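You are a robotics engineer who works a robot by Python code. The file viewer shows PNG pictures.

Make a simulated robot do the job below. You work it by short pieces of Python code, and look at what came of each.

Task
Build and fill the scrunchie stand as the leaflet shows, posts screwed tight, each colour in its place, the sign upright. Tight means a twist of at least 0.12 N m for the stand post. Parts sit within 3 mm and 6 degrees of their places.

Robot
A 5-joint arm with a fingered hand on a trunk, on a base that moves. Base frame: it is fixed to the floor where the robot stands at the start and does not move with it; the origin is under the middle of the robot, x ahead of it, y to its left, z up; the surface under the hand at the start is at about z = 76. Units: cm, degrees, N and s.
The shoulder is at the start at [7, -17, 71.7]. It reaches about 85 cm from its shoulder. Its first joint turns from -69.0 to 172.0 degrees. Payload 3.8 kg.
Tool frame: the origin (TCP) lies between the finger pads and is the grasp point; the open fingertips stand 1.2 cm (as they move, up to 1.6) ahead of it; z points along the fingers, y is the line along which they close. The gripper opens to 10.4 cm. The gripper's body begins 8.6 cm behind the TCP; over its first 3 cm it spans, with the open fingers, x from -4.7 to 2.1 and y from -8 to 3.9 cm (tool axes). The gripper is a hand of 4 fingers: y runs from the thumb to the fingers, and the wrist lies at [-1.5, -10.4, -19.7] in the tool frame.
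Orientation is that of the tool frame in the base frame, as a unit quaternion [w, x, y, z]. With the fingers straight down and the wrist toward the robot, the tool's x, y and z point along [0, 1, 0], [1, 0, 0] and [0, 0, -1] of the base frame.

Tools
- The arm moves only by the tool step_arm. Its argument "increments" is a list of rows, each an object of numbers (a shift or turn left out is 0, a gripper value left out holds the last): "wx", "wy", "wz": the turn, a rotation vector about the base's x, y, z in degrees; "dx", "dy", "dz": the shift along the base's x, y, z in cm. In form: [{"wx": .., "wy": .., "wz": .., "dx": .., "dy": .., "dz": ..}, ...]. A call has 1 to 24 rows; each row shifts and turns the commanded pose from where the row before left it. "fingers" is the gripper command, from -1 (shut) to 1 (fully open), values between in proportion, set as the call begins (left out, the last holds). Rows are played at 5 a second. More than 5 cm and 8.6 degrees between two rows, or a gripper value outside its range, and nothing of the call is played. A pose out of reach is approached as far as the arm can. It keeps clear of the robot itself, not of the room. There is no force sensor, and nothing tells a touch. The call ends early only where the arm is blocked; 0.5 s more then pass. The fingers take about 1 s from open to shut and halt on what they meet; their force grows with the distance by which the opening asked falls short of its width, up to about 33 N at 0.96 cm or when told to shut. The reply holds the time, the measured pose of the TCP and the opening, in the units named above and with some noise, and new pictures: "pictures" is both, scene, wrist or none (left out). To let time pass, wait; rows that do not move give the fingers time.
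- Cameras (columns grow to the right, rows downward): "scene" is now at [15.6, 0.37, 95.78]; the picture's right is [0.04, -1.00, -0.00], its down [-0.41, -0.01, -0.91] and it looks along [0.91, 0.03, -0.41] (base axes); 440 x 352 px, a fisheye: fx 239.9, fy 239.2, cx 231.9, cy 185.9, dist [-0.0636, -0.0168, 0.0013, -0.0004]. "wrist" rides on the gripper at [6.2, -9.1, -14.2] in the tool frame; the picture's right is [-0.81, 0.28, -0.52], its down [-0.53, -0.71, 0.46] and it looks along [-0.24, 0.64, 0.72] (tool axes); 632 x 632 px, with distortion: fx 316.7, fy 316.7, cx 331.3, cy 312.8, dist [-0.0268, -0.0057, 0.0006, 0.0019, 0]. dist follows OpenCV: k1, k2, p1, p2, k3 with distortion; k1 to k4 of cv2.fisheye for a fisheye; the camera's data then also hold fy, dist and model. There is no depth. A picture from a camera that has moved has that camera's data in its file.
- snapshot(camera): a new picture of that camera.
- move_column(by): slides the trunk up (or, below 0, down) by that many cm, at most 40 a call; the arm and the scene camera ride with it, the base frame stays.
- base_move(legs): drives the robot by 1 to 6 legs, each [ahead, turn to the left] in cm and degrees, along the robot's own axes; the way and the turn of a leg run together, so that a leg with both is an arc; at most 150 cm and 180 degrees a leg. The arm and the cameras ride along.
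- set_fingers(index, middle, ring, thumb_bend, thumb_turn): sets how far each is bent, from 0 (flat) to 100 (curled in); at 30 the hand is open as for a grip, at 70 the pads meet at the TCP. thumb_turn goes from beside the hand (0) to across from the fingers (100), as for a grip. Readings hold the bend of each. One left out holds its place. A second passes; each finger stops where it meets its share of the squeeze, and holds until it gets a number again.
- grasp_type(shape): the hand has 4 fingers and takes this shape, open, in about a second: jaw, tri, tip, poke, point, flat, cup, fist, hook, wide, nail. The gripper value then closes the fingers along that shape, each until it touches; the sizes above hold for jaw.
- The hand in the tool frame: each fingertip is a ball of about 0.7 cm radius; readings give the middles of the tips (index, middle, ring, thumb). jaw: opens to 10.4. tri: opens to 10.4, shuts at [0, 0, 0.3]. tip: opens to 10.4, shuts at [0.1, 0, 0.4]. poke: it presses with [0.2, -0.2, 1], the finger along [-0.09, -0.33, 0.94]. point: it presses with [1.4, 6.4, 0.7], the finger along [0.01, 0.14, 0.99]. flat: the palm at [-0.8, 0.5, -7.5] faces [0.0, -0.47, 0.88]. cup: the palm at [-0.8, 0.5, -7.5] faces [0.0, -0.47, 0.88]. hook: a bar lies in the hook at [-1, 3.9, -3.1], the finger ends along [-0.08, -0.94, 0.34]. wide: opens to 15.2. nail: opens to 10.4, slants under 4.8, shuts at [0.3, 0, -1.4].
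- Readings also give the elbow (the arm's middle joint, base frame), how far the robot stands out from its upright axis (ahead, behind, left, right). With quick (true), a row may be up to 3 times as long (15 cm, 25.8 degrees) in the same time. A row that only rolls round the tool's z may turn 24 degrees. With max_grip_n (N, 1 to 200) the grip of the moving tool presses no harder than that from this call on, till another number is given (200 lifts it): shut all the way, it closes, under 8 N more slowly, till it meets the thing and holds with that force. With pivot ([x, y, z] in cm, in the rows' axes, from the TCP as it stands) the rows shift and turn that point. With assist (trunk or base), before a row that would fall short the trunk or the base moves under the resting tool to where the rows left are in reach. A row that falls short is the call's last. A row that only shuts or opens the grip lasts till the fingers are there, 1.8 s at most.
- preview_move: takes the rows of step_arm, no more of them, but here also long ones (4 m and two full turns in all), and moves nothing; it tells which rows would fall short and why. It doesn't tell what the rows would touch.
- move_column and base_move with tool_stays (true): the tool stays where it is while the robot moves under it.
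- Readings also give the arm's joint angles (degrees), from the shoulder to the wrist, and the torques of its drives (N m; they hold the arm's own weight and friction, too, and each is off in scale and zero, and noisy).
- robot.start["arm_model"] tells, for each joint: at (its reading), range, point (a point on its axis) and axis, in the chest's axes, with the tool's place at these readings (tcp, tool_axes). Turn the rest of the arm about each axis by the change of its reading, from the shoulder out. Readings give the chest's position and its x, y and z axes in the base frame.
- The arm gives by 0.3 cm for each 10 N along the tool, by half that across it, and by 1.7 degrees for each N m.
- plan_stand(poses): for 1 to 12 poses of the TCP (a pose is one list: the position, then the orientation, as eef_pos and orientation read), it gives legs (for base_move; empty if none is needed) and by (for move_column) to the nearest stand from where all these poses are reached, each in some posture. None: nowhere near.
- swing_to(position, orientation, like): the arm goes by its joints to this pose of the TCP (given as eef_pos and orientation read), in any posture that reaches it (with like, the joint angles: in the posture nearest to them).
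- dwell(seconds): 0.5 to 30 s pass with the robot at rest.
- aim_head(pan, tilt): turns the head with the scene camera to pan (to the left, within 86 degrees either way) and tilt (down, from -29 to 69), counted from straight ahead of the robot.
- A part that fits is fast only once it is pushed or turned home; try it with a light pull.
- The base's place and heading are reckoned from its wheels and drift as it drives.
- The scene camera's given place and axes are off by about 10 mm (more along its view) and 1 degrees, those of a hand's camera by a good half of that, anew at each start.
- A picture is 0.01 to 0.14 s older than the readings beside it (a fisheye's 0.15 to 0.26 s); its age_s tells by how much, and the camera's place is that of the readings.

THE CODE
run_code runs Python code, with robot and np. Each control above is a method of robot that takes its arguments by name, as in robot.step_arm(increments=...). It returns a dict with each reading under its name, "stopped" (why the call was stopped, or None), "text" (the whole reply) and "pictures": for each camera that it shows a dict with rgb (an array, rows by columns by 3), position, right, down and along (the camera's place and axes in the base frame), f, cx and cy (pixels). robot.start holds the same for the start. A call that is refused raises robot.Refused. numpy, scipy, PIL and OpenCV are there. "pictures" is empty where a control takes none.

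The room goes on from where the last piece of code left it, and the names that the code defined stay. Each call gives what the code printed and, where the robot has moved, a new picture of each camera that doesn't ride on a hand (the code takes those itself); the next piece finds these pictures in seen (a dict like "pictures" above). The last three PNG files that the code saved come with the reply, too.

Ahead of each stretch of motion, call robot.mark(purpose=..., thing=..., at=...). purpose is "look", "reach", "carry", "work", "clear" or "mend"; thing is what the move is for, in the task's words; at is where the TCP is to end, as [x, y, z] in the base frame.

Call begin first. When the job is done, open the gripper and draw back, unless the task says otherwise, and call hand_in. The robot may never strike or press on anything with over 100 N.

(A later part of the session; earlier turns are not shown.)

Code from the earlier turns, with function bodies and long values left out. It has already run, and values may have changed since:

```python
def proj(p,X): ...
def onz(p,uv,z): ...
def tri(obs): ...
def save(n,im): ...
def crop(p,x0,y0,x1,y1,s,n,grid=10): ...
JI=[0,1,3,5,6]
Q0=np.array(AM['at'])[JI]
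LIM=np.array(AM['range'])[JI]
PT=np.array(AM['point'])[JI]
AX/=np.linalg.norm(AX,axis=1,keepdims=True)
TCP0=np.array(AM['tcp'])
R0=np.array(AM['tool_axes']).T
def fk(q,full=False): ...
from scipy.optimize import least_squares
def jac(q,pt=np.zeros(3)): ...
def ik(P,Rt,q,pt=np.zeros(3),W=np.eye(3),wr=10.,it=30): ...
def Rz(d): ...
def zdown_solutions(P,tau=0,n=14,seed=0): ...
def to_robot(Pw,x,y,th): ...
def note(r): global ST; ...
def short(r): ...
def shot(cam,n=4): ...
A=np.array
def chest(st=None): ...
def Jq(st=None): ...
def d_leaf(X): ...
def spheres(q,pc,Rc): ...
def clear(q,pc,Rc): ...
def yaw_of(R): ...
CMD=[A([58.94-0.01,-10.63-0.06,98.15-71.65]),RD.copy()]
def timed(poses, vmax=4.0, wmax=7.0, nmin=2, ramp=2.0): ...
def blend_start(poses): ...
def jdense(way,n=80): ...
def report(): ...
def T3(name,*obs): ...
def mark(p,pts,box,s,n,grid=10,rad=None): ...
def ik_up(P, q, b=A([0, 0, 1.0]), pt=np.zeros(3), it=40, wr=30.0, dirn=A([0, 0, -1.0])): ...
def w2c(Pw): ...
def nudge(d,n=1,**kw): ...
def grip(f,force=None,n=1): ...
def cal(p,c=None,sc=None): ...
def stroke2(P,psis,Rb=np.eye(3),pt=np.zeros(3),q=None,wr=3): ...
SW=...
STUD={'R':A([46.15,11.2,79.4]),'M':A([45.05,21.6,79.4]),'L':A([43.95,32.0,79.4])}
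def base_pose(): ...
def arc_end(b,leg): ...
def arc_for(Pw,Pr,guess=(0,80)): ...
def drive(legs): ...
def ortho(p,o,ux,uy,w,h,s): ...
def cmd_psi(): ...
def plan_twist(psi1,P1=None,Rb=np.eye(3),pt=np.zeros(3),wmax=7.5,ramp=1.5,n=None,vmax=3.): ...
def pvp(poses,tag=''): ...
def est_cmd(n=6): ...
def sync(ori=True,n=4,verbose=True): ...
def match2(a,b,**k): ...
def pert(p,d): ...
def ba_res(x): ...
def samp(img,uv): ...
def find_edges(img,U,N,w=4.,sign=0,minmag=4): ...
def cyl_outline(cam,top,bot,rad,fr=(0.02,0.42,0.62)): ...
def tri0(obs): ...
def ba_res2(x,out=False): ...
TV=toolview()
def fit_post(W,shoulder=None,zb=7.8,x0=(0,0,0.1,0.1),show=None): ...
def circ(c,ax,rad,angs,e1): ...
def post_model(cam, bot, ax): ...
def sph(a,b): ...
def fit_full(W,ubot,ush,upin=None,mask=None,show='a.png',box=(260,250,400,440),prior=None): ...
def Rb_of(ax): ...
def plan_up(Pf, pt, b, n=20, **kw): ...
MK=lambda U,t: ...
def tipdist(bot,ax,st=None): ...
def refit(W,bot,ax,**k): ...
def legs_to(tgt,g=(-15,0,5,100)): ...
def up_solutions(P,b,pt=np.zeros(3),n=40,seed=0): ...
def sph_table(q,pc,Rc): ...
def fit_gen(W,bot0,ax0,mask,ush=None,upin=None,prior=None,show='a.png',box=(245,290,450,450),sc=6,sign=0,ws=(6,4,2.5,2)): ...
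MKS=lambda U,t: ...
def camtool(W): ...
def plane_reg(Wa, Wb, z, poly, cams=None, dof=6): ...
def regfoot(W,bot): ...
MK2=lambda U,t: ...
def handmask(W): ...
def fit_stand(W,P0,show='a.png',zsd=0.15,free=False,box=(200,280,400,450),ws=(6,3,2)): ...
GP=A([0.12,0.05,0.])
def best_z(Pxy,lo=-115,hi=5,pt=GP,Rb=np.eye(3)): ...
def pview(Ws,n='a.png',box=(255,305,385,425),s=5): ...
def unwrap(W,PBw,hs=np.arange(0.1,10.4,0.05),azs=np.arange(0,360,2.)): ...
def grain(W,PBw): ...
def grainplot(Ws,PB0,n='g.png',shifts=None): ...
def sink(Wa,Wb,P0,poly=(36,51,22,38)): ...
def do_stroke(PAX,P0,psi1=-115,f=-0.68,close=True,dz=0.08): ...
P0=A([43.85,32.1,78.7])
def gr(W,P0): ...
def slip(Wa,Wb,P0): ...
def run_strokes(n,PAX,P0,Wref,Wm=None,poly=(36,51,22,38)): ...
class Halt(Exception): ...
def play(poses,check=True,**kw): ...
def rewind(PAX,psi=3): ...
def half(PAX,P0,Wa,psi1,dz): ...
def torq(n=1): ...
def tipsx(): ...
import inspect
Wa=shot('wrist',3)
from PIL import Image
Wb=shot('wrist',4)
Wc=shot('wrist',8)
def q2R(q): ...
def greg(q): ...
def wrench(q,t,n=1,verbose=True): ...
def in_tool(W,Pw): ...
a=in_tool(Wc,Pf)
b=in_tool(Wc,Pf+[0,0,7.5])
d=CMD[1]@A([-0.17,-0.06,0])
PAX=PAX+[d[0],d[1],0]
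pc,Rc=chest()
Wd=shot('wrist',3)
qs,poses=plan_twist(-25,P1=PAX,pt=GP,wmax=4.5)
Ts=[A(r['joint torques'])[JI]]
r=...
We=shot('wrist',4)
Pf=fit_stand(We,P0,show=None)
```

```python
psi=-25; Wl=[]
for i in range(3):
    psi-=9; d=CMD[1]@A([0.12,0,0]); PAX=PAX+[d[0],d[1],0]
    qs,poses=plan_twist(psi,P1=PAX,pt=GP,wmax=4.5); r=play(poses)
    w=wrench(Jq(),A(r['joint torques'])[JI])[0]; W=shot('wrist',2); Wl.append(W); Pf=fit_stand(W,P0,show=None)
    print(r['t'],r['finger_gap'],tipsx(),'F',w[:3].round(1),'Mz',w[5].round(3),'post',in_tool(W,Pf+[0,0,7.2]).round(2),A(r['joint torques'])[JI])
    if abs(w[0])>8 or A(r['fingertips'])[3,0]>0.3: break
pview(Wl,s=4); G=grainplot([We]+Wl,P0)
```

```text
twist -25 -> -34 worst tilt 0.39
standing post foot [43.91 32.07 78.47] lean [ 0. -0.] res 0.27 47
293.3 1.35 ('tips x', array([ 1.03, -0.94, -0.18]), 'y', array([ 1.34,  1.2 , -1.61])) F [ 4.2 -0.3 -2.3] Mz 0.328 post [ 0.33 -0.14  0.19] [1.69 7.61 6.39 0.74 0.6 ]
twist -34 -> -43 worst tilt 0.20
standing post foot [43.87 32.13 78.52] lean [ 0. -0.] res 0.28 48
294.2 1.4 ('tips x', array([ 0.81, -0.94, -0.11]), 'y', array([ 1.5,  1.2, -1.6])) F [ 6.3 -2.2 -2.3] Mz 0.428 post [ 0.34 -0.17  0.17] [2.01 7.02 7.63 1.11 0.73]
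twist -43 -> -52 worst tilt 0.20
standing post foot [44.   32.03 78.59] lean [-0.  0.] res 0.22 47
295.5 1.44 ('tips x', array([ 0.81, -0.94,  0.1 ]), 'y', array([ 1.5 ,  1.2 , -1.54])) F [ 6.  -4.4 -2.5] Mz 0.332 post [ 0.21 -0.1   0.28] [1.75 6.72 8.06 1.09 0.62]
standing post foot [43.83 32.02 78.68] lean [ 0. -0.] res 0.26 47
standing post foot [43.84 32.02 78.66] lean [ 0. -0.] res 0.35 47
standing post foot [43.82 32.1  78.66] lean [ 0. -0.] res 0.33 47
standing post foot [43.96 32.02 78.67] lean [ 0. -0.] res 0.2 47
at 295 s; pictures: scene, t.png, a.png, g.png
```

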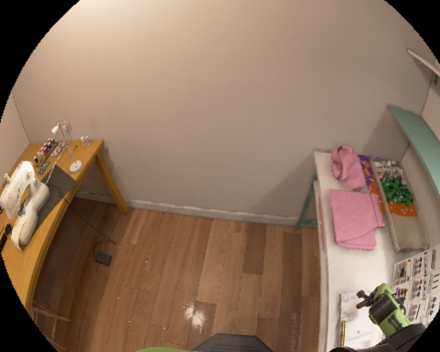

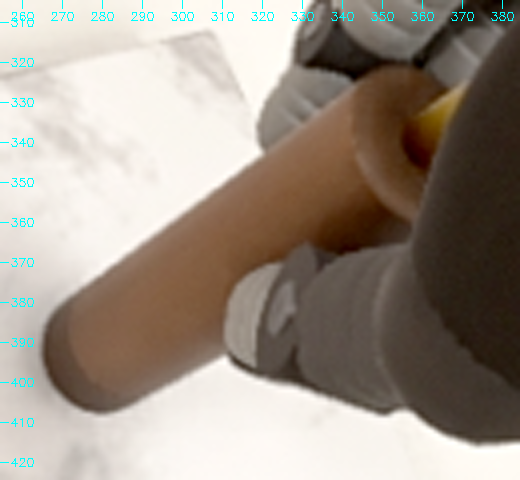

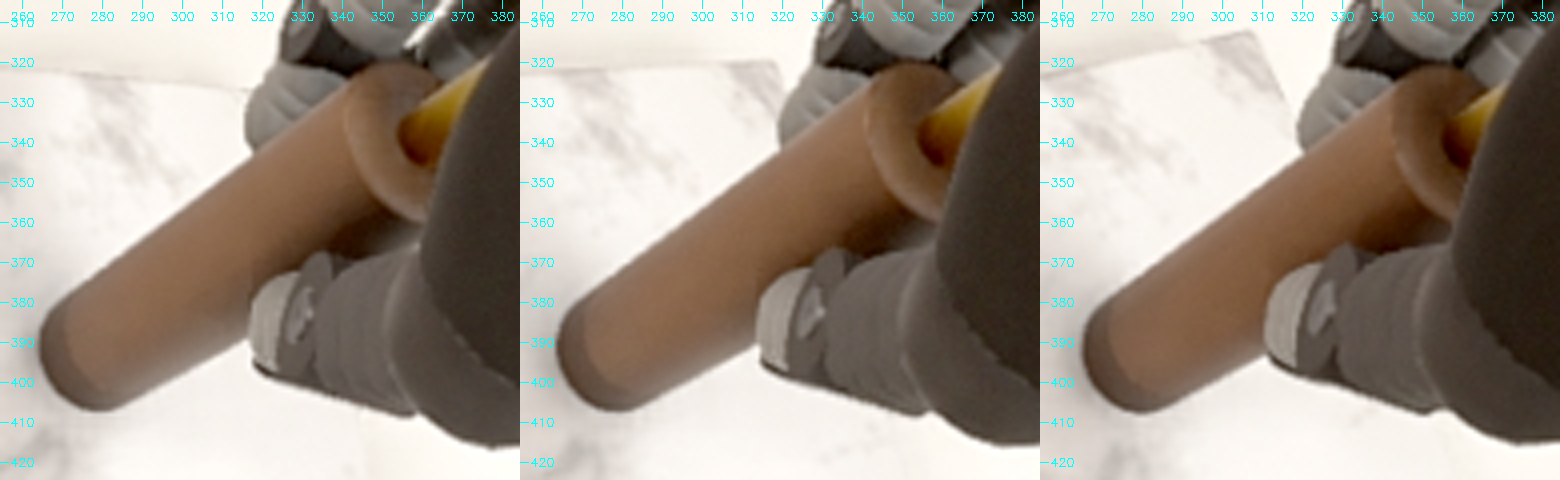

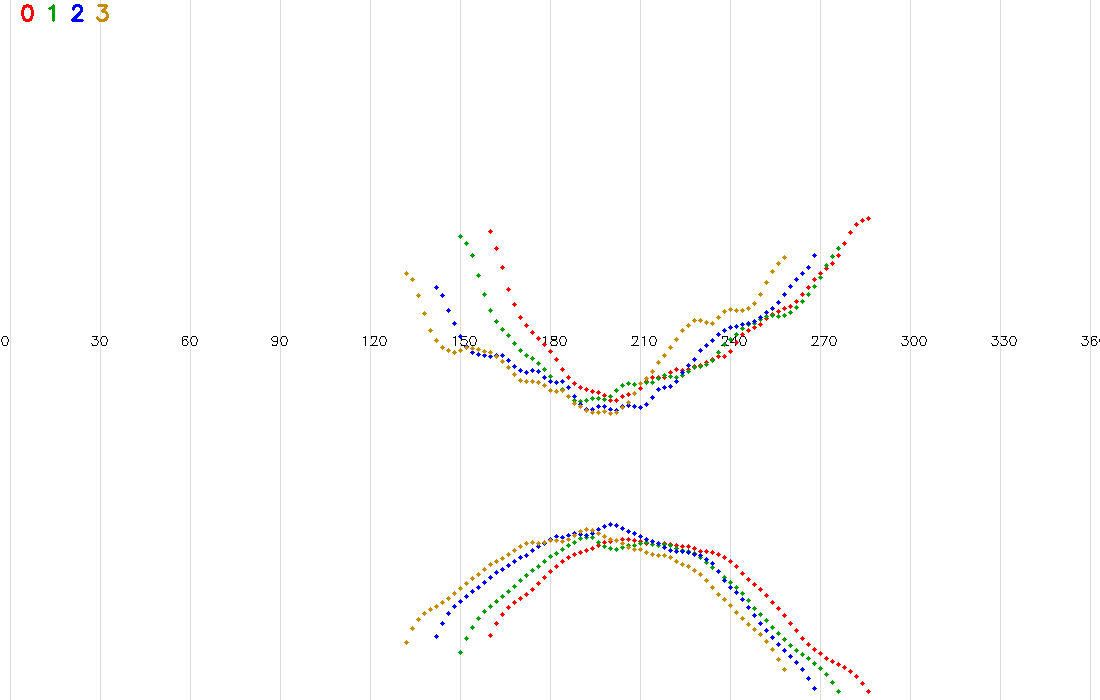

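```python
robot.mark(purpose="clear", thing="stand post (left)", at=[43.9,32.1,94.5])
r=grip(-0.15); print(r['finger_gap'],tipsx()); sync(n=2); WL=shot('wrist',4); fit_stand(WL,P0,show=None)
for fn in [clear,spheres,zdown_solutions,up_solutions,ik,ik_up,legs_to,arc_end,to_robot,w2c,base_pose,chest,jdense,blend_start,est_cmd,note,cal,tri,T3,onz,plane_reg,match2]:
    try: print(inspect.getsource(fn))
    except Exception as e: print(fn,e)
print(robot.start['arm_model'])
```

```text
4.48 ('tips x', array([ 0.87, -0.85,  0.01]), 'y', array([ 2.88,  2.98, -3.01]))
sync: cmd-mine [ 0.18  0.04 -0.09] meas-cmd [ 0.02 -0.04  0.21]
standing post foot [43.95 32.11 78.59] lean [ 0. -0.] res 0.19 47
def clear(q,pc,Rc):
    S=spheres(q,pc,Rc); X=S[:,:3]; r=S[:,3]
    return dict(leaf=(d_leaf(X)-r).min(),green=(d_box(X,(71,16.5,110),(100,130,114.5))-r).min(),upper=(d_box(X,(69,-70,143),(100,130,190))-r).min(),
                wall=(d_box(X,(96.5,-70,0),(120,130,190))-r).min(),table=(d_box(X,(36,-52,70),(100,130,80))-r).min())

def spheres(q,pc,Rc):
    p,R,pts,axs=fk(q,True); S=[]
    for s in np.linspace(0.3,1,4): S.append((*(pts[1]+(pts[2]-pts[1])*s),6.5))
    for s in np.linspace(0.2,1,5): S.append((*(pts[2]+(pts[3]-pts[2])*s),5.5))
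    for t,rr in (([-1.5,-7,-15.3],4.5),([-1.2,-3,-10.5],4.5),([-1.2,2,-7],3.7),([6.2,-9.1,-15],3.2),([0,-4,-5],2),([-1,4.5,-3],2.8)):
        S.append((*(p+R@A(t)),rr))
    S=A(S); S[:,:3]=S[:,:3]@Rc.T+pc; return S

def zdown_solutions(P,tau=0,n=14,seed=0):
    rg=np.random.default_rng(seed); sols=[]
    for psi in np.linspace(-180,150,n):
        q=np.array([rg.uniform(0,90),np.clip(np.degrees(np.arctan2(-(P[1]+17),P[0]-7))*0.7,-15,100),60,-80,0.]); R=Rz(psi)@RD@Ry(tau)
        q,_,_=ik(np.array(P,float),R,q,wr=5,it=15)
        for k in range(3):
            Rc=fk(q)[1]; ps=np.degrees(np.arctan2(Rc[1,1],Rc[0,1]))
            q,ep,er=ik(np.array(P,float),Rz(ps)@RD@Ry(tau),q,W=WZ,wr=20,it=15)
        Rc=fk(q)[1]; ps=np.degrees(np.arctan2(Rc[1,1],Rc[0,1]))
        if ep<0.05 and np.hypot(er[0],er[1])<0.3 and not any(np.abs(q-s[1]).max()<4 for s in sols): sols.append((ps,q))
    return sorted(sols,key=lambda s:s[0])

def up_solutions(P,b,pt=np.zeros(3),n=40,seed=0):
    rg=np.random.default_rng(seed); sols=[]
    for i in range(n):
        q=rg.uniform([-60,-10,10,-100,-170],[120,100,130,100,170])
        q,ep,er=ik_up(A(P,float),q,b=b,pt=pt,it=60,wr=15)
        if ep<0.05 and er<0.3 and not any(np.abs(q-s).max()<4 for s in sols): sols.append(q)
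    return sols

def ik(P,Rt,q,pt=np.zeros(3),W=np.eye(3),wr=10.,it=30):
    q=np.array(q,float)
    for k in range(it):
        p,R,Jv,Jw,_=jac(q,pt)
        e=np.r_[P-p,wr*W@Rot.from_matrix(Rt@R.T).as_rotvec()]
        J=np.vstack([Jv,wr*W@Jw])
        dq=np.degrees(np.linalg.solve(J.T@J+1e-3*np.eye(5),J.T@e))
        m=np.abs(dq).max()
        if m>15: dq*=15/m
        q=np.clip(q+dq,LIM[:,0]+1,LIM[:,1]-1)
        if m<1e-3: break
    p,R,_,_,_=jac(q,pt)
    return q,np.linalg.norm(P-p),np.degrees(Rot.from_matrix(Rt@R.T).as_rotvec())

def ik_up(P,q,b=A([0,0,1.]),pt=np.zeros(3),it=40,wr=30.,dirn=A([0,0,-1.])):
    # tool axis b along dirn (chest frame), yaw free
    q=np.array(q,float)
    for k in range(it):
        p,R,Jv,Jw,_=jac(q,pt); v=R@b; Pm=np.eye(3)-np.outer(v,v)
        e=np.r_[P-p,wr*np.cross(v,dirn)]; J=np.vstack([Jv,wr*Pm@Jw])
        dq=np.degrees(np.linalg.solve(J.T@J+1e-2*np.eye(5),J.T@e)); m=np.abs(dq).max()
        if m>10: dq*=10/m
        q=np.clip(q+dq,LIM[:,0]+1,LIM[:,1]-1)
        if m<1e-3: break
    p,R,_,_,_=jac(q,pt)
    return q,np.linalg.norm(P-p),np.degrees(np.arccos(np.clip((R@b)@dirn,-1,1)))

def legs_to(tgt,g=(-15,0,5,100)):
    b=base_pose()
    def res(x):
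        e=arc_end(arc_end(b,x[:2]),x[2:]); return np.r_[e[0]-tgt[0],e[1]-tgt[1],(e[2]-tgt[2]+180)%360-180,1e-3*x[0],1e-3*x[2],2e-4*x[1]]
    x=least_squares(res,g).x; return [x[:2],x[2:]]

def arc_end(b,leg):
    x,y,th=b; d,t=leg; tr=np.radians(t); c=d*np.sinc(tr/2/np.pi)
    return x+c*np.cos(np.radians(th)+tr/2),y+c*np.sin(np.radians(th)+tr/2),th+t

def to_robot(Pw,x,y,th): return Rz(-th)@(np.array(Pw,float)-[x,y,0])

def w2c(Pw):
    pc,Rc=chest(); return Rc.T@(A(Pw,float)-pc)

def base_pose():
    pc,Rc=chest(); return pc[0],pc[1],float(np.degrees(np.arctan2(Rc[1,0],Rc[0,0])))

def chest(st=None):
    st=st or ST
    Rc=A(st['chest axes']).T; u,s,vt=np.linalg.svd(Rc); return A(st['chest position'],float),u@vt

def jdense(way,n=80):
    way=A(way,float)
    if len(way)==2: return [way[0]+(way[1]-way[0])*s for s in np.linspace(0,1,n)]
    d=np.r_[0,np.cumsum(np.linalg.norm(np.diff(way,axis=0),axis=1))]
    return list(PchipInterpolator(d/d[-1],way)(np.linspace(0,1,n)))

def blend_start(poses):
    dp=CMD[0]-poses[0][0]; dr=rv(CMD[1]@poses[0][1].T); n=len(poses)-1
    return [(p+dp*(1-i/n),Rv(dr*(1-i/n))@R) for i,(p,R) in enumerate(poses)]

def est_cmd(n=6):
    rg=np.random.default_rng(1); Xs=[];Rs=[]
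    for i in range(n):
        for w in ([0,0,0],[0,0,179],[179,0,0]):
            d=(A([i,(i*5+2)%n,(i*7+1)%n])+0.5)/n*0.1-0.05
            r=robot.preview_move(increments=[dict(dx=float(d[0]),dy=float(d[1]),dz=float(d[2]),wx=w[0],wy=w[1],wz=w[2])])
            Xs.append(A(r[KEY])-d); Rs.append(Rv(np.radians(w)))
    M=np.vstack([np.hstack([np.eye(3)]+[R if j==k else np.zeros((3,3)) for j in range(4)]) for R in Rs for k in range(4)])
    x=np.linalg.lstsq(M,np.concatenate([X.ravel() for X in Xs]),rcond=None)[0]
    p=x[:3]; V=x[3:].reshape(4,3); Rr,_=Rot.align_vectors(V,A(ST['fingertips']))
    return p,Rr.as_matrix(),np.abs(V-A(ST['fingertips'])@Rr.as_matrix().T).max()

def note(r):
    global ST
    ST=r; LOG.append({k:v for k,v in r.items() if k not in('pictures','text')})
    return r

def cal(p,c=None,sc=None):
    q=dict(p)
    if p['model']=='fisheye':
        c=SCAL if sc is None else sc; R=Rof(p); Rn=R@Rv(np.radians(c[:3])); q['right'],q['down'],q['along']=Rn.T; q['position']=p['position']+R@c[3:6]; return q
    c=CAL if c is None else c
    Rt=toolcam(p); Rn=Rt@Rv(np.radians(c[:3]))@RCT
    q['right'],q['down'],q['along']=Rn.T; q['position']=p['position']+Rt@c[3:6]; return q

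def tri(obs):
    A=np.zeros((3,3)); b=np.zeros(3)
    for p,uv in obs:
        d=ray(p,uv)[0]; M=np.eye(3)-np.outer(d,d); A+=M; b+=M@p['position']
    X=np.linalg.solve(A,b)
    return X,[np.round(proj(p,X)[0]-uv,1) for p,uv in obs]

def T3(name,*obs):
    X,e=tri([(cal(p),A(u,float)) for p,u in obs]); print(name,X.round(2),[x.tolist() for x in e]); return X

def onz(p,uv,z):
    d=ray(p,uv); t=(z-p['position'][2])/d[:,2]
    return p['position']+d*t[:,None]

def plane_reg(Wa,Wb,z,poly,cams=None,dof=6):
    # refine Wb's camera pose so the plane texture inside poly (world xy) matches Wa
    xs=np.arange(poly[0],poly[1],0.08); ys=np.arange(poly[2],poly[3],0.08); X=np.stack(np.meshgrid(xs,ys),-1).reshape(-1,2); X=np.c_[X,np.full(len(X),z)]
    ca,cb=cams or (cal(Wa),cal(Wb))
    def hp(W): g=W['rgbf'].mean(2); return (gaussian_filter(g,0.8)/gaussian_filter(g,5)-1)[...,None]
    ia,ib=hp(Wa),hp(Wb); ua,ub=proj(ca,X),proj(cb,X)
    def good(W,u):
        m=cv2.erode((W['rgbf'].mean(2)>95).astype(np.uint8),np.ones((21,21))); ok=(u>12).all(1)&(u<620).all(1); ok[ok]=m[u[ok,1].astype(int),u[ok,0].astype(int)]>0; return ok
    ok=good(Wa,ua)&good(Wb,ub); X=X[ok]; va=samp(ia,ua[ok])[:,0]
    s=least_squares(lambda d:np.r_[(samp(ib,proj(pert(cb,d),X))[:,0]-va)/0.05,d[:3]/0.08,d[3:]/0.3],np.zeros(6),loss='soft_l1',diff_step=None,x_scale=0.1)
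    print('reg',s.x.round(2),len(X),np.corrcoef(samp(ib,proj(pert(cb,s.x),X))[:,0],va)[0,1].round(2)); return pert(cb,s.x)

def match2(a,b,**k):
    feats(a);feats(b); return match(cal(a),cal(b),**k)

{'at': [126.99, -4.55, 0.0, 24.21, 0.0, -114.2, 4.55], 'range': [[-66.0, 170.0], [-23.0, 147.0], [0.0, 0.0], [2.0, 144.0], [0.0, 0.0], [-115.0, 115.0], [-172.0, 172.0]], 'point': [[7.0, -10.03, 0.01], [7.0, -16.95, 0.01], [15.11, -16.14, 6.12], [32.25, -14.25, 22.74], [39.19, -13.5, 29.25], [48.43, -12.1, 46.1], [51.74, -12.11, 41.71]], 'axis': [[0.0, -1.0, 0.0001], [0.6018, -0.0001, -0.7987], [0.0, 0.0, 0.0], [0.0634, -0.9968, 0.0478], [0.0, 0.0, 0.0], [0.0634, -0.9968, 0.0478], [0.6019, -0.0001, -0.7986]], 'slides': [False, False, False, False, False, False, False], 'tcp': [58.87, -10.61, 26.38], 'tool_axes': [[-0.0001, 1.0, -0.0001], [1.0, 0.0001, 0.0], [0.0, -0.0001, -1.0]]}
at 297 s; pictures: scene
```

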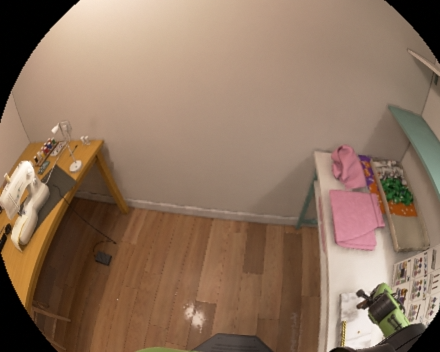

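```python
import time
t0=time.time()
P1w=A([80.9,-0.25,84.5])
for (bx,by,th) in [(5.5,-2.5,80),(5.5,-2.5,60),(5.5,-2.5,45),(5.5,-2.5,30),(4,-13,80),(4,-13,60),(4,-13,45)]:
    for cz in (120,128,136.5):
        pc=A([bx,by,cz]); Rc=Rz(th); Pr=Rc.T@(P1w-pc)
        sols=zdown_solutions(Pr,n=7)
        print((bx,by,th),cz,Pr.round(0),[(round(ps+th),q.round(0).tolist(),min(clear(q,pc,Rc).values()).round(1)) for ps,q in sols])
print(time.time()-t0)
```

```text
(5.5, -2.5, 80) 120 [ 15. -74. -36.] []
(5.5, -2.5, 80) 128 [ 15. -74. -44.] []
(5.5, -2.5, 80) 136.5 [ 15. -74. -52.] []
(5.5, -2.5, 60) 120 [ 40. -64. -36.] [(-88, [39.0, 47.0, 47.0, -111.0, 110.0], np.float64(-3.2))]
(5.5, -2.5, 60) 128 [ 40. -64. -44.] [(-76, [33.0, 43.0, 43.0, -96.0, 106.0], np.float64(-1.9))]
(5.5, -2.5, 60) 136.5 [ 40. -64. -52.] [(-51, [22.0, 41.0, 43.0, -73.0, 92.0], np.float64(-2.8))]
(5.5, -2.5, 45) 120 [ 55. -52. -36.] [(-27, [29.0, 36.0, 77.0, -90.0, 58.0], np.float64(0.1))]
(5.5, -2.5, 45) 128 [ 55. -52. -44.] [(-20, [25.0, 33.0, 68.0, -75.0, 56.0], np.float64(-0.8))]
(5.5, -2.5, 45) 136.5 [ 55. -52. -52.] [(-11, [25.0, 30.0, 52.0, -54.0, 49.0], np.float64(-1.3))]
(5.5, -2.5, 30) 120 [ 66. -36. -36.] [(-2, [39.0, 19.0, 71.0, -77.0, 24.0], np.float64(-0.4))]
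(5.5, -2.5, 30) 128 [ 66. -36. -44.] [(1, [36.0, 17.0, 60.0, -63.0, 23.0], np.float64(-0.0))]
(5.5, -2.5, 30) 136.5 [ 66. -36. -52.] [(4, [40.0, 15.0, 37.0, -42.0, 20.0], np.float64(0.5))]
(4, -13, 80) 120 [ 26. -74. -36.] [(-90, [50.0, 59.0, 13.0, -96.0, 113.0], np.float64(-2.1))]
(4, -13, 80) 128 [ 26. -74. -44.] [(-75, [45.0, 54.0, 6.0, -77.0, 106.0], np.float64(-1.7)), (44, [-57.0, 84.0, 57.0, 12.0, 115.0], np.float64(4.7))]
(4, -13, 80) 136.5 [ 26. -74. -52.] []
(4, -13, 60) 120 [ 49. -60. -36.] [(-36, [32.0, 43.0, 66.0, -94.0, 74.0], np.float64(-0.6)), (37, [-63.0, 118.0, 71.0, 3.0, 138.0], np.float64(4.7))]
(4, -13, 60) 128 [ 49. -60. -44.] [(-28, [27.0, 40.0, 58.0, -78.0, 71.0], np.float64(0.2))]
(4, -13, 60) 136.5 [ 49. -60. -52.] [(-14, [26.0, 36.0, 42.0, -54.0, 62.0], np.float64(-1.3))]
(4, -13, 45) 120 [ 63. -45. -36.] [(-3, [38.0, 27.0, 67.0, -78.0, 36.0], np.float64(-0.6))]
(4, -13, 45) 128 [ 63. -45. -44.] [(1, [36.0, 25.0, 56.0, -63.0, 35.0], np.float64(-0.0))]
(4, -13, 45) 136.5 [ 63. -45. -52.] [(6, [41.0, 23.0, 30.0, -40.0, 29.0], np.float64(0.9))]
2.8459889888763428
at 297 s; pictures: none, as the robot has not moved
```

```python
for (bx,by,th) in [(5.5,-2.5,15),(5.5,-2.5,5),(5,-10,25),(5,-10,15),(5.5,-16,30),(5.5,-16,20),(6,-22,35),(6,-22,25)]:
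    for cz in (134,136.5):
        pc=A([bx,by,cz]); Rc=Rz(th); Pr=Rc.T@(P1w-pc)
        sols=zdown_solutions(Pr,n=7)
        print((bx,by,th),cz,Pr.round(0),[(round(ps+th),q.round(0).tolist(),float(min(clear(q,pc,Rc).values()).round(1))) for ps,q in sols])
for k in ('M','R'):
    for st in [(5.5,-2.5,15),(5,-10,20),(5.5,-16,25),(6,-22,30)]:
        s=least_squares(lambda l:to_robot([*STUD[k][:2],0],*arc_end(st,l))[:2]-SW[:2],(0,70)); print(k,st,s.x.round(1),np.round(arc_end(st,s.x),1))
print(base_pose(),Jq())
```

```text
(5.5, -2.5, 15) 134 [ 73. -17. -50.] []
(5.5, -2.5, 15) 136.5 [ 73. -17. -52.] []
(5.5, -2.5, 5) 134 [ 75.  -4. -50.] []
(5.5, -2.5, 5) 136.5 [ 75.  -4. -52.] []
(5, -10, 25) 134 [ 73. -23. -50.] []
(5, -10, 25) 136.5 [ 73. -23. -52.] []
(5, -10, 15) 134 [ 76. -10. -50.] []
(5, -10, 15) 136.5 [ 76. -10. -52.] []
(5.5, -16, 30) 134 [ 73. -24. -50.] []
(5.5, -16, 30) 136.5 [ 73. -24. -52.] []
(5.5, -16, 20) 134 [ 76. -11. -50.] []
(5.5, -16, 20) 136.5 [ 76. -11. -52.] []
(6, -22, 35) 134 [ 74. -25. -50.] []
(6, -22, 35) 136.5 [ 74. -25. -52.] []
(6, -22, 25) 134 [ 77. -12. -50.] []
(6, -22, 25) 136.5 [ 77. -12. -52.] []
M (5.5, -2.5, 15) [-6.3 75.5] [ 2.  -7.1 90.5]
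M (5, -10, 20) [-0.9 75.4] [  4.6 -10.7  95.4]
M (5.5, -16, 25) [ 3.1 74.3] [  6.9 -13.4  99.3]
M (6, -22, 30) [ 7.6 72.5] [  8.9 -15.5 102.5]
R (5.5, -2.5, 15) [-10.5  65.9] [-1.2 -9.9 80.9]
R (5, -10, 20) [-6.4 67.1] [  1.4 -14.9  87.1]
R (5.5, -16, 25) [-3.4 67.1] [  3.8 -18.7  92.1]
R (6, -22, 30) [ 0.3 66.3] [  6.1 -21.7  96.3]
(np.float64(5.59), np.float64(-2.62), 98.75487475167886) [-37.4  49.5 115.4 -65.   87.6]
at 297 s; pictures: none, as the robot has not moved
```

```python
def zsol(P,q0,b=A([0,0,1.])):
    q,ep,er=ik_up(A(P,float),q0,b=b,it=80,wr=20)
    return (q if ep<0.05 and er<0.3 else None)
def stand_for(Pw,th,Pr=SW):
    v=Rz(th)@A([Pr[0],Pr[1],0]); return Pw[0]-v[0],Pw[1]-v[1],th
for k,Pp in (('M',A([81.3,-4.7,84.5])),('R',P1w)):
  for th in (75,82,90,97,104):
    bx,by,_=stand_for(STUD[k],th); 
    for cz in (122,127,132,136.5):
        pc=A([bx,by,cz]); Rc=Rz(th); Pr=Rc.T@(Pp-pc); out=[]
        for q in up_solutions(Pr,A([0,0,1.]),n=10)+[zsol(Pr,[-57,84,57,12,115])]:
            if q is None or any(np.abs(q-o[1]).max()<4 for o in out): continue
            out.append((round(yaw_of(fk(q)[1])+th),q.round(0),float(min(clear(q,pc,Rc).values()).round(1))))
        print(k,np.round((bx,by,th)),cz,Pr.round(0),[(a,b.tolist(),c) for a,b,c in out])
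```

```text
M [-4.  5. 75.] 122 [ 12. -85. -38.] []
M [-4.  5. 75.] 127 [ 12. -85. -42.] []
M [-4.  5. 75.] 132 [ 12. -85. -48.] []
M [-4.  5. 75.] 136.5 [ 12. -85. -52.] []
M [-2. -0. 82.] 122 [  7. -83. -38.] [(35, [-55.0, 74.0, 20.0, 42.0, 114.0], 4.7)]
M [-2. -0. 82.] 127 [  7. -83. -42.] []
M [-2. -0. 82.] 132 [  7. -83. -48.] []
M [-2. -0. 82.] 136.5 [  7. -83. -52.] []
M [ 2. -7. 90.] 122 [  2. -80. -38.] [(57, [-50.0, 69.0, 9.0, 61.0, 95.0], 4.7)]
M [ 2. -7. 90.] 127 [  2. -80. -42.] [(47, [-50.0, 66.0, 17.0, 46.0, 101.0], 4.7)]
M [ 2. -7. 90.] 132 [  2. -80. -48.] []
M [ 2. -7. 90.] 136.5 [  2. -80. -52.] []
M [  5. -12.  97.] 122 [ -2. -76. -38.] []
M [  5. -12.  97.] 127 [ -2. -76. -42.] [(66, [-47.0, 62.0, 8.0, 62.0, 86.0], 4.7)]
M [  5. -12.  97.] 132 [ -2. -76. -48.] [(54, [-45.0, 59.0, 15.0, 47.0, 92.0], 4.7)]
M [  5. -12.  97.] 136.5 [ -2. -76. -52.] [(36, [-46.0, 56.0, 25.0, 25.0, 105.0], 4.7)]
M [ 10. -16. 104.] 122 [ -6. -72. -38.] []
M [ 10. -16. 104.] 127 [ -6. -72. -42.] []
M [ 10. -16. 104.] 132 [ -6. -72. -48.] [(73, [-44.0, 55.0, 6.0, 62.0, 78.0], 4.7)]
M [ 10. -16. 104.] 136.5 [ -6. -72. -52.] [(60, [-40.0, 52.0, 9.0, 49.0, 85.0], 4.7)]
R [-3. -5. 75.] 122 [ 26. -80. -38.] [(-59, [47.0, 61.0, 9.0, -69.0, 83.0], -3.2)]
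R [-3. -5. 75.] 127 [ 26. -80. -42.] []
R [-3. -5. 75.] 132 [ 26. -80. -48.] []
R [-3. -5. 75.] 136.5 [ 26. -80. -52.] []
R [ -1. -11.  82.] 122 [ 22. -79. -38.] [(-65, [47.0, 63.0, 5.0, -73.0, 91.0], -2.9), (50, [-56.0, 84.0, 37.0, 34.0, 111.0], 4.7)]
R [ -1. -11.  82.] 127 [ 22. -79. -42.] []
R [ -1. -11.  82.] 132 [ 22. -79. -48.] []
R [ -1. -11.  82.] 136.5 [ 22. -79. -52.] []
R [  3. -17.  90.] 122 [ 17. -78. -38.] [(71, [-52.0, 79.0, 28.0, 50.0, 94.0], 4.7)]
R [  3. -17.  90.] 127 [ 17. -78. -42.] [(54, [-54.0, 77.0, 40.0, 29.0, 106.0], 4.7)]
R [  3. -17.  90.] 132 [ 17. -78. -48.] []
R [  3. -17.  90.] 136.5 [ 17. -78. -52.] []
R [  7. -22.  97.] 122 [ 13. -76. -38.] [(88, [-52.0, 76.0, 23.0, 62.0, 83.0], 4.7)]
R [  7. -22.  97.] 127 [ 13. -76. -42.] [(76, [-51.0, 73.0, 31.0, 46.0, 90.0], 4.7)]
R [  7. -22.  97.] 132 [ 13. -76. -48.] [(52, [-52.0, 70.0, 44.0, 20.0, 107.0], 4.7)]
R [  7. -22.  97.] 136.5 [ 13. -76. -52.] []
R [ 11. -27. 104.] 122 [  9. -74. -38.] [(106, [-53.0, 74.0, 19.0, 73.0, 72.0], 4.7)]
R [ 11. -27. 104.] 127 [  9. -74. -42.] [(94, [-51.0, 70.0, 25.0, 59.0, 77.0], 4.7)]
R [ 11. -27. 104.] 132 [  9. -74. -48.] [(79, [-49.0, 66.0, 32.0, 41.0, 86.0], 4.7)]
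R [ 11. -27. 104.] 136.5 [  9. -74. -52.] [(53, [-49.0, 63.0, 44.0, 15.0, 103.0], 4.7)]
at 297 s; pictures: none, as the robot has not moved
```

```python
OFF=A([-0.25,0.18,0])
Mw=STUD['M']+OFF
leg,end=arc_for(Mw,SW,guess=(-10,0)); print(leg,end)
r=note(robot.move_column(by=7.8)); short(r)
robot.mark(purpose="reach", thing="stand post (second)", at=[80.9,-0.25,84.8])
r=drive([leg]); W40=shot('wrist',6); S40=shot('scene',2)
Image.fromarray(W40['rgb']).save('w.png')
```

```text
[-11.87383049   2.20323182] (np.float64(7.6224486789306845), np.float64(-14.317847265396477), np.float64(100.95810657512163))
t 298.4 stopped None pos [43.82, 32.14, 93.68] q [0.007, 0.371, 0.929, -0.001] gap 4.51 bend [53.0, 53.0, 95.0, 52.0, 100.0] 
  J [-37.5  49.9 115.8 -65.2  88. ] T [-0.71  8.44  5.01 -0.1   0.24] robot [5.35, -2.93, 98.6] chest [5.57, -2.62, 144.18] [-0.1521, 0.9884, -0.0001]
t 299.8 stopped None pos [44.57, 21.8, 93.76] q [0.008, 0.353, 0.936, -0.001] gap 4.51 bend [53.0, 53.0, 95.0, 52.0, 100.0] 
  J [-37.6  49.9 115.8 -65.2  88. ] T [ 0.03  7.4   4.8  -0.17  0.14] robot [7.52, -14.6, 100.8] chest [7.5, -14.21, 144.12] [-0.1901, 0.9818, -0.0022]
base [  7.5  -14.21 100.96]
at 300 s; pictures: scene, w.png
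```

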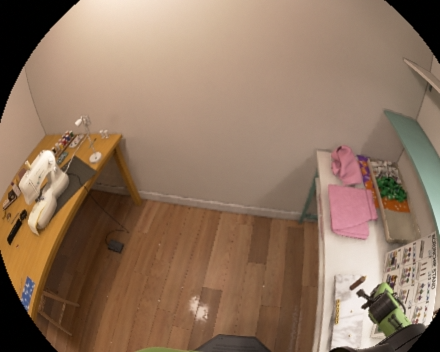

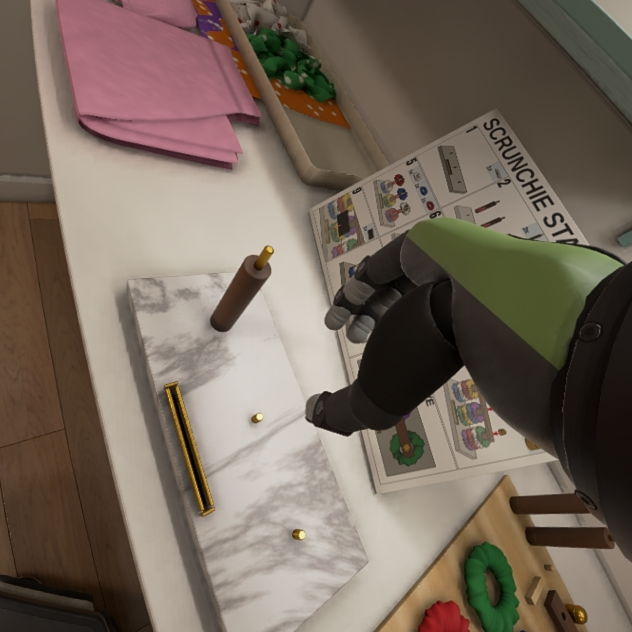

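```python
c=cal(W40)
a=crop(W40,235,395,285,440,10,'a.png'); b=crop(W40,275,512,325,557,10,'b.png'); save('a.png',np.hstack([a,b]))
pts=[A([80.9,-0.25,76.9]),A([81.3,-4.7,76.9]),A([80.9,-0.25,87.4]),A([81.3,-4.7,87.4])]
mark(W40,pts,(490,470,632,600),7,'b.png')
print(proj(c,Mw),proj(c,STUD['R']+OFF))
fit_stand(W40,[43.9,32.1,78.3],show='c.png',box=(190,235,300,345),zsd=0.5)
```

```text
[[257.22718741 413.03787991]] [[299.58543268 530.38644377]]
standing post foot [44.22 31.94 78.03] lean [-0. -0.] res 0.26 91
at 300 s; pictures: a.png, b.png, c.png
```

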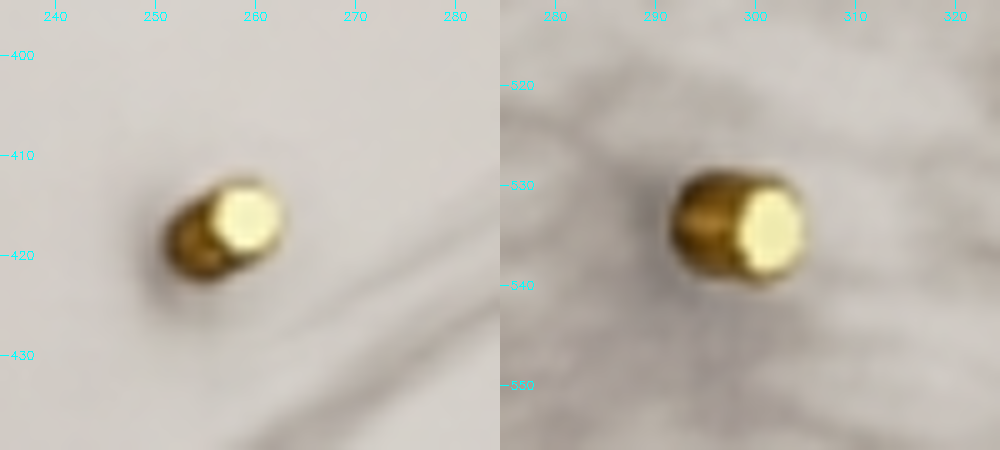

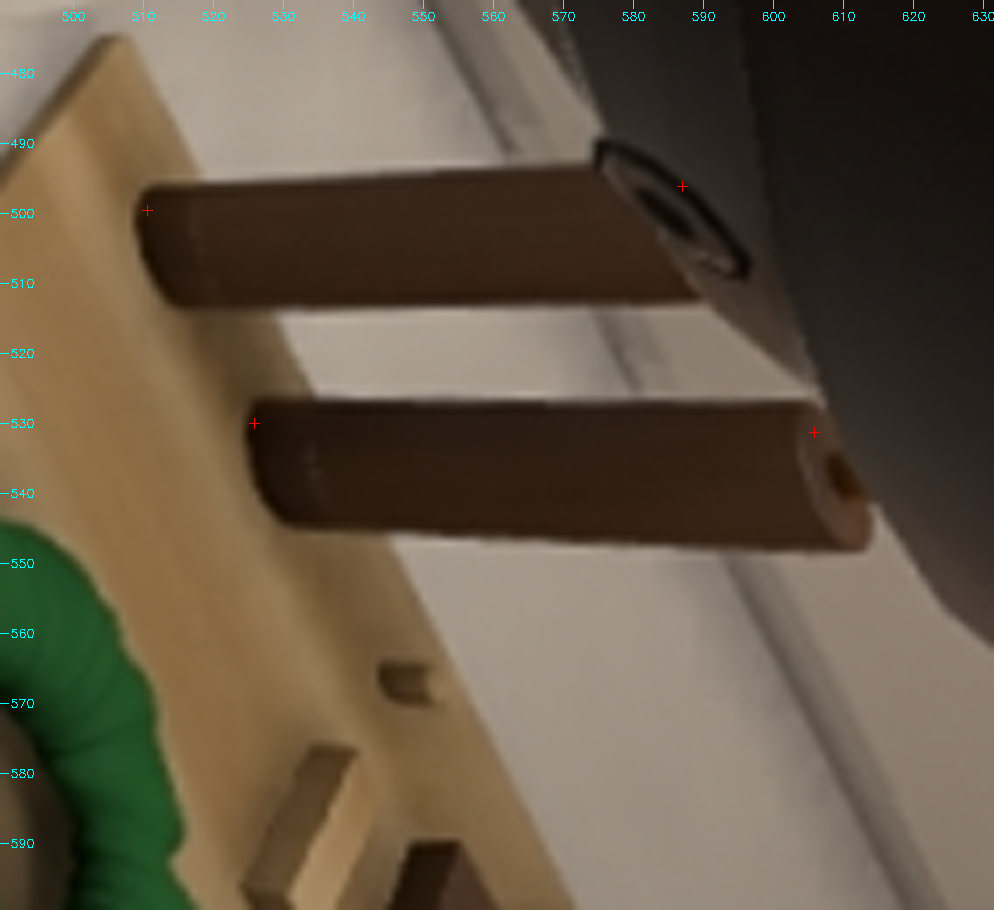

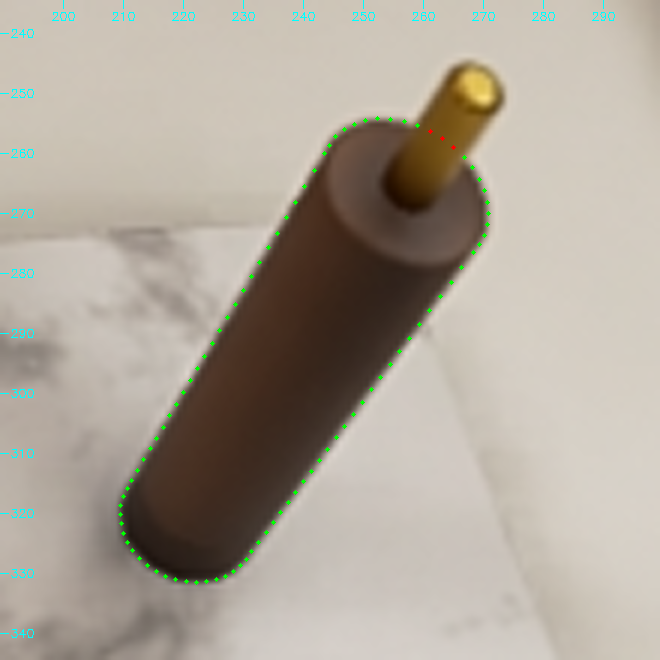

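```python
for z in (79.0,79.3,79.6):
    print(z,onz(c,A([[259.0,416.2],[301.5,534.5]]),z).round(2).tolist())
print(onz(c,A([[254.4,418.8],[296.2,534]]),78.05).round(2))
print(onz(c,A([[514,505],[530,536],[609.3,537.5]]),76.7).round(2), onz(c,A([[609.3,537.5]]),87.15).round(2))
pc,Rc=chest()
for zr in (-47,-48,-49,-50):
    Pr=w2c([81.0,-0.8,0]); Pr[2]=zr; q=zsol(Pr,[-45,59,15,47,92]); print(zr,Pr.round(1),q.round(0),round(yaw_of(Rc@fk(q)[1])), np.linalg.svd(np.vstack([jac(q)[2],20*jac(q)[3][:2]]))[1].round(1))
```

```text
79.0 [[45.33, 21.43, 79.0], [46.38, 10.77, 79.0]]
79.3 [[45.2, 21.4, 79.3], [46.24, 10.84, 79.3]]
79.6 [[45.07, 21.37, 79.6], [46.1, 10.92, 79.6]]
[[45.22 21.4  78.05]
 [46.35 10.76 78.05]]
[[ 81.45  -1.24  76.7 ]
 [ 81.96  -5.85  76.7 ]
 [106.18 -17.72  76.7 ]] [[81.97 -5.77 87.15]]
-47 [ -0.5 -74.7 -47. ] [-46.  60.  16.  53.  84.] 69 [77.6 64.7 19.   9.5  5.6]
-48 [ -0.5 -74.7 -48. ] [-46.  59.  17.  50.  86.] 66 [78.4 65.6 18.6  9.7  5.2]
-49 [ -0.5 -74.7 -49. ] [-45.  58.  18.  46.  87.] 63 [79.3 66.5 18.1  9.8  4.7]
-50 [ -0.5 -74.7 -50. ] [-45.  58.  19.  43.  89.] 60 [80.2 67.4 17.7 10.   4.3]
at 300 s; pictures: none, as the robot has not moved
```

```python
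Mw=A([45.21,21.40,79.3]); Mc=w2c(Mw); Rwc=w2c([46.27,10.8,79.3]); print(Mc,Rwc)
from scipy.interpolate import CubicSpline
def curve(pts,n=50):
    pts=A(pts,float); d=np.r_[0,np.cumsum(np.linalg.norm(np.diff(pts,axis=0),axis=1)**0.5)]
    return CubicSpline(d/d[-1],pts,bc_type='natural')(np.linspace(0,1,n))
def follow(Pcs,q=None,b=A([0,0,1.]),wr=30.):
    q=Jq() if q is None else q; qs=[]; E=[]
    for P in Pcs:
        q,ep,er=ik_up(P,q,b,wr=wr); qs.append(q); E.append((ep,er))
    return qs,A(E)
def show_path(qs,step=4):
    pc,Rc=chest()
    for q in qs[::step]+[qs[-1]]:
        p,R=fk(q); cl=clear(q,pc,Rc); print((pc+Rc@p).round(1),round(yaw_of(Rc@R)),round(float(np.degrees(np.arccos(-R[2,2]))),1),q.round(0),{k:round(float(v),1) for k,v in cl.items()})
Ph=A([81.3,-0.9,94.1])
pts=[CMD[0]]+[w2c(p) for p in ([48,8,95],[62,-3,96],Ph)]
qs,E=follow(curve(pts)); print(E.max(0)); show_path(qs,3)
```

```text
[ 27.93533656 -43.80210852 -64.75137729] [ 17.32714395 -42.82779171 -64.77496229]
[39.94956225 21.9361206 ]
code117:14: RuntimeWarning: invalid value encountered in arccos
  p,R=fk(q); cl=clear(q,pc,Rc); print((pc+Rc@p).round(1),round(yaw_of(Rc@R)),round(float(np.degrees(np.arccos(-R[2,2]))),1),q.round(0),{k:round(float(v),1) for k,v in cl.items()})
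[44.3 21.9 93.5] 47 nan [-37.  49. 115. -66.  89.] {'leaf': 17.8, 'green': 20.6, 'upper': 21.2, 'wall': 41.4, 'table': 13.7}
[42.3 17.9 93.8] 47 3.2 [-43.  50. 121. -67.  93.] {'leaf': 19.0, 'green': 22.5, 'upper': 19.4, 'wall': 40.8, 'table': 13.8}
[45.1 16.2 94.1] 12 nan [-35.  43. 120. -92. 113.] {'leaf': 15.8, 'green': 21.1, 'upper': 24.3, 'wall': 42.6, 'table': 14.3}
[45.8 13.4 94.4] 14 nan [-43.  47. 123. -88. 117.] {'leaf': 15.1, 'green': 21.5, 'upper': 20.8, 'wall': 41.8, 'table': 14.6}
[46.7 10.7 94.7] 15 nan [-51.  52. 124. -85. 124.] {'leaf': 14.1, 'green': 21.9, 'upper': 17.4, 'wall': 40.0, 'table': 14.9}
[48.  8. 95.] 14 nan [-59.  57. 125. -81. 133.] {'leaf': 13.2, 'green': 22.5, 'upper': 13.9, 'wall': 38.2, 'table': 15.2}
[49.4  7.3 95.6] 12 2.3 [-65.  64. 125. -78. 145.] {'leaf': 12.3, 'green': 22.0, 'upper': 10.8, 'wall': 36.3, 'table': 15.7}
[ 44.   20.8 102.5] 21 18.9 [-60.  84. 133. -76. 161.] {'leaf': 20.9, 'green': 18.0, 'upper': 6.9, 'wall': 34.0, 'table': 22.2}
[ 42.1  23.3 103.7] 27 19.6 [-65.  97. 134. -74. 171.] {'leaf': 23.5, 'green': 19.3, 'upper': 7.2, 'wall': 34.7, 'table': 23.4}
[ 42.   20.9 102.4] 22 21.0 [-65.  91. 134. -72. 171.] {'leaf': 22.2, 'green': 19.8, 'upper': 6.7, 'wall': 34.1, 'table': 21.7}
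[ 42.7  23.1 102.7] 28 19.1 [-61.  89. 131. -70. 161.] {'leaf': 22.4, 'green': 19.0, 'upper': 6.6, 'wall': 34.0, 'table': 22.3}
[ 42.1  21.4 101.3] 25 21.8 [-60.  84. 131. -67. 161.] {'leaf': 21.6, 'green': 19.8, 'upper': 6.9, 'wall': 34.0, 'table': 20.4}
[ 42.8  23.7 101.6] 27 20.9 [-65.  96. 128. -64. 171.] {'leaf': 21.6, 'green': 18.8, 'upper': 7.0, 'wall': 34.5, 'table': 20.9}
[ 44.1  25.3 101.2] 29 20.4 [-65.  98. 124. -61. 171.] {'leaf': 20.5, 'green': 17.4, 'upper': 7.2, 'wall': 34.7, 'table': 20.5}
[46.5 24.6 99.3] 27 21.2 [-60.  87. 119. -55. 161.] {'leaf': 17.3, 'green': 15.4, 'upper': 6.7, 'wall': 34.0, 'table': 18.6}
[50.1 27.3 99.2] 30 19.8 [-60.  90. 112. -49. 161.] {'leaf': 14.7, 'green': 11.9, 'upper': 6.6, 'wall': 34.0, 'table': 18.7}
[56.2 26.  97.3] 21 20.7 [-65.  91. 102. -42. 171.] {'leaf': 8.2, 'green': 7.7, 'upper': 6.6, 'wall': 30.1, 'table': 16.6}
[57.8 29.1 98.6] 28 19.3 [-60.  90.  98. -38. 161.] {'leaf': 8.1, 'green': 5.3, 'upper': 6.6, 'wall': 28.2, 'table': 18.3}
at 300 s; pictures: none, as the robot has not moved
```

```python
from scipy.interpolate import BSpline
def fkb(Q):
    Q=np.atleast_2d(Q); n=len(Q); R=np.tile(np.eye(3),(n,1,1)); t=np.zeros((n,3)); pts=[]
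    for i in range(5):
        pts.append(R@PT[i]+t); a=AX[i]/np.linalg.norm(AX[i]); K=A([[0,-a[2],a[1]],[a[2],0,-a[0]],[-a[1],a[0],0]]); th=np.radians(Q[:,i]-Q0[i])[:,None,None]
        Ri=np.eye(3)+np.sin(th)*K+(1-np.cos(th))*(K@K); ti=PT[i]-Ri@PT[i]
        t=np.einsum('nij,nj->ni',R,ti)+t; R=R@Ri
    return R@TCP0+t,R@R0,np.stack(pts,1)
def hand_spheres(gap=4.5,shape='tri',held=()):
    h=gap/2+0.7; S=[[-1.5,-7,-15.3,4.3],[-1.2,-3,-10.8,4.0],[-2.6,1.5,-8,2.3],[0.2,1.5,-8,2.3],[6.2,-9.1,-15,3.0],[3,-8,-15,2.5],[0.3,-3.8,-7.5,1.9],[0,-h/2-2.3,-4,1.3],[0,-h-0.3,-1.8,1.0],[0,-h,0.2,0.8]]
    for x in ((0.9,-0.9) if shape=='tri' else (0.6,-1.1,-2.8)):
        S+=[[x,h,0.35,0.8],[x,h+0.6,-1.8,0.95],[x,h/2+3.4,-4.3,1.15]]
    if shape=='tri': S+=[[-2.6,2.3,-4.5,1.2],[-2.5,-0.3,-6,1.2]]
    return A(S+[list(s) for s in held],float)
def body(Q,pc,Rc,HS):
    p,R,pts=fkb(Q); X=[pts[:,1]+(pts[:,2]-pts[:,1])*s for s in (0.5,0.75,1)]+[pts[:,2]+(pts[:,3]-pts[:,2])*s for s in (0.25,0.5,0.75,1)]
    X=np.concatenate([np.stack(X,1),p[:,None]+np.einsum('nij,kj->nki',R,HS[:,:3])],1)
    pc=A(pc); return X@Rc.T+(pc if pc.ndim==1 else pc[:,None]),np.r_[6.5,6.5,6.5,5.5,5.5,5,4.8,HS[:,3]],p,R
def sd_box(X,lo,hi,rot=6.):
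    Y=X@Rz(rot); d=np.maximum(A(lo)-Y,Y-A(hi)); return np.linalg.norm(np.maximum(d,0),axis=1)+np.minimum(d.max(1),0)
def sd_cyl(X,c,r,z0,z1):
    d=np.c_[np.hypot(X[:,0]-c[0],X[:,1]-c[1])-r,np.maximum(z0-X[:,2],X[:,2]-z1)]; return np.linalg.norm(np.maximum(d,0),axis=1)+np.minimum(d.max(1),0)
OB=dict(leaf=lambda X:d_leaf(X)-0.3,green=lambda X:sd_box(X,(71,16.5,110),(100,130,114.5)),upper=lambda X:sd_box(X,(69,-70,143),(100,130,190)),wall=lambda X:sd_box(X,(96.5,-70,0),(120,130,190)),
        table=lambda X:sd_box(X,(35.3,-56,72),(100,130,76.4)),marble=lambda X:sd_box(X,(39.6,0.2,70),(53.1,33.3,78.2)),slot=lambda X:sd_box(X,(40,11,70),(42,22.5,79.5)),
        board=lambda X:sd_box(X,(41.5,-48,70),(84,-5.5,79.6)))
def add_post(name,c,z0):
    OB[name]=lambda X,c=A(c[:2]),z0=z0:np.minimum(sd_cyl(X,c,1.2,z0,z0+10.45),sd_cyl(X,c,0.4,z0,z0+12.8))
add_post('pL',(44.2,31.9),78.1); add_post('p1',(81.2,-0.8),76.8); add_post('p2',(81.7,-5.3),76.8)
OB['sign']=lambda X:sd_box(X,(80,-46.5,70),(81.5,-36.5,82.2))
def gaps(Q,pc,Rc,HS,skip=()):
    X,r,p,R=body(Q,pc,Rc,HS); n,k=X.shape[:2]; Xf=X.reshape(-1,3)
    return {nm:(f(Xf).reshape(n,k)-r) for nm,f in OB.items() if nm not in skip},p,R
def optpath(q0,q1,HS,pc=None,Rc=None,margin=3.,wt=0.05,K=3,n=30,skip=(),via=None,end_dir=None,start_dir=None,b=A([0,0,1.]),verbose=True):
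    if pc is None: pc,Rc=chest()
    m=K+2; kn=np.r_[[0]*3,np.linspace(0,1,m-2),[1]*3]; s=np.linspace(0,1,n); B=BSpline.design_matrix(s,kn,3).toarray(); Bd=BSpline.design_matrix(np.linspace(0,1,100),kn,3).toarray()
    gre=A([kn[i+1:i+4].mean() for i in range(m)]); q0=A(q0,float); q1=A(q1,float)
    C0=q0+(q1-q0)*gre[:,None] if via is None else A(jdense([q0]+list(via)+[q1],101))[(gre*100).round().astype(int)]
    g0,_,_=gaps(A([q0,q1]),pc,Rc,HS,skip); pl=[fkb(q0)[0][0],fkb(q1)[0][0]]
    def res(x):
        Q=B@np.vstack([q0,x.reshape(K,5),q1]); g,p,R=gaps(Q,pc,Rc,HS,skip)
        da=np.linalg.norm(p-pl[0],axis=1)[:,None]; db=np.linalg.norm(p-pl[1],axis=1)[:,None]; out=[]
        for nm,d in g.items():
            mg=np.minimum(margin*(2 if nm in('leaf','green','upper','wall') else 1),np.minimum(g0[nm][0].min()+0.35*da,g0[nm][1].min()+0.35*db)); out.append(2*np.maximum(mg-d,0).max(1))
        out+=[0.08*np.diff(Q,axis=0).ravel(),0.45*np.diff(p,axis=0).ravel(),1.5*np.diff(p,2,axis=0).ravel(),0.3*np.diff(Q,2,axis=0).ravel(),wt*np.degrees((R@b)[:,:2]).ravel(),np.maximum(LIM[:,0]+4-Q,0).ravel(),np.maximum(Q-LIM[:,1]+4,0).ravel()]
        for dv,a in ((start_dir,p[1]-p[0]),(end_dir,p[-1]-p[-2])):
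            if dv is not None: out.append(4*(a/np.linalg.norm(a)-Rc.T@A(dv,float)/np.linalg.norm(dv)))
        return np.concatenate(out)
    so=least_squares(res,C0[1:-1].ravel(),max_nfev=40,x_scale=10.); Q=Bd@np.vstack([q0,so.x.reshape(K,5),q1])
    if verbose: check(Q,HS,pc,Rc,skip,b)
    return list(Q)
def check(Q,HS,pc=None,Rc=None,skip=(),b=A([0,0,1.]),step=None):
    if pc is None: pc,Rc=chest()
    Q=A(Q); g,p,R=gaps(Q,pc,Rc,HS,skip); tilt=np.degrees(np.arccos(np.clip(-(R@b)[:,2],-1,1)))
    print('gaps',{k:round(float(v.min()),1) for k,v in g.items() if v.min()<8},'max tilt',tilt.max().round(0),'len',np.linalg.norm(np.diff(p,axis=0),axis=1).sum().round(0))
    if step:
        for i in list(range(0,len(Q)-1,step))+[len(Q)-1]: print((pc+Rc@p[i]).round(1),round(yaw_of(Rc@R[i])),tilt[i].round(0),Q[i].round(0))
def go(Q,vmax=4.2,wmax=7.3,ramp=2.,**kw):
    p,R,_=fkb(A(Q)); return play(timed(blend_start(list(zip(p,R))),vmax=vmax,wmax=wmax,ramp=ramp),**kw)
qh=zsol(w2c(Ph),[-45,58,19,43,89]); HS=hand_spheres(4.5)
t0=time.time(); Qp=optpath(Jq(),qh,HS); print(time.time()-t0); check(Qp,HS,step=10)
```

```text
gaps {'leaf': 5.9, 'table': 7.9, 'board': 4.7, 'pL': 6.7, 'p1': 2.8, 'p2': 4.1} max tilt 8.0 len 53.0
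1.3236680030822754
gaps {'leaf': 5.9, 'table': 7.9, 'board': 4.7, 'pL': 6.7, 'p1': 2.8, 'p2': 4.1} max tilt 8.0 len 53.0
[44.4 21.8 93.8] 49 1.0 [-38.  50. 116. -65.  88.]
[46.9 16.3 91.9] 34 2.0 [-44.  50. 115. -68. 104.]
[50.1 11.  90.2] 21 2.0 [-50.  51. 112. -69. 118.]
[53.8  6.1 88.8] 11 1.0 [-55.  52. 107. -66. 129.]
[57.9  2.3 87.5] 6 1.0 [-59.  52. 100. -59. 137.]
[62.1  0.  86.3] 7 1.0 [-62.  54.  91. -47. 139.]
[66.3 -0.3 85.7] 14 5.0 [-62.  56.  79. -30. 134.]
[70.5  0.5 86.4] 26 8.0 [-60.  57.  66.  -9. 125.]
[74.6  1.4 88.6] 40 8.0 [-56.  59.  50.  11. 114.]
[78.5  1.1 91.8] 52 5.0 [-51.  59.  34.  30. 101.]
[81.3 -0.9 94.1] 58 0.0 [-44.  57.  19.  42.  91.]
at 300 s; pictures: none, as the robot has not moved
```

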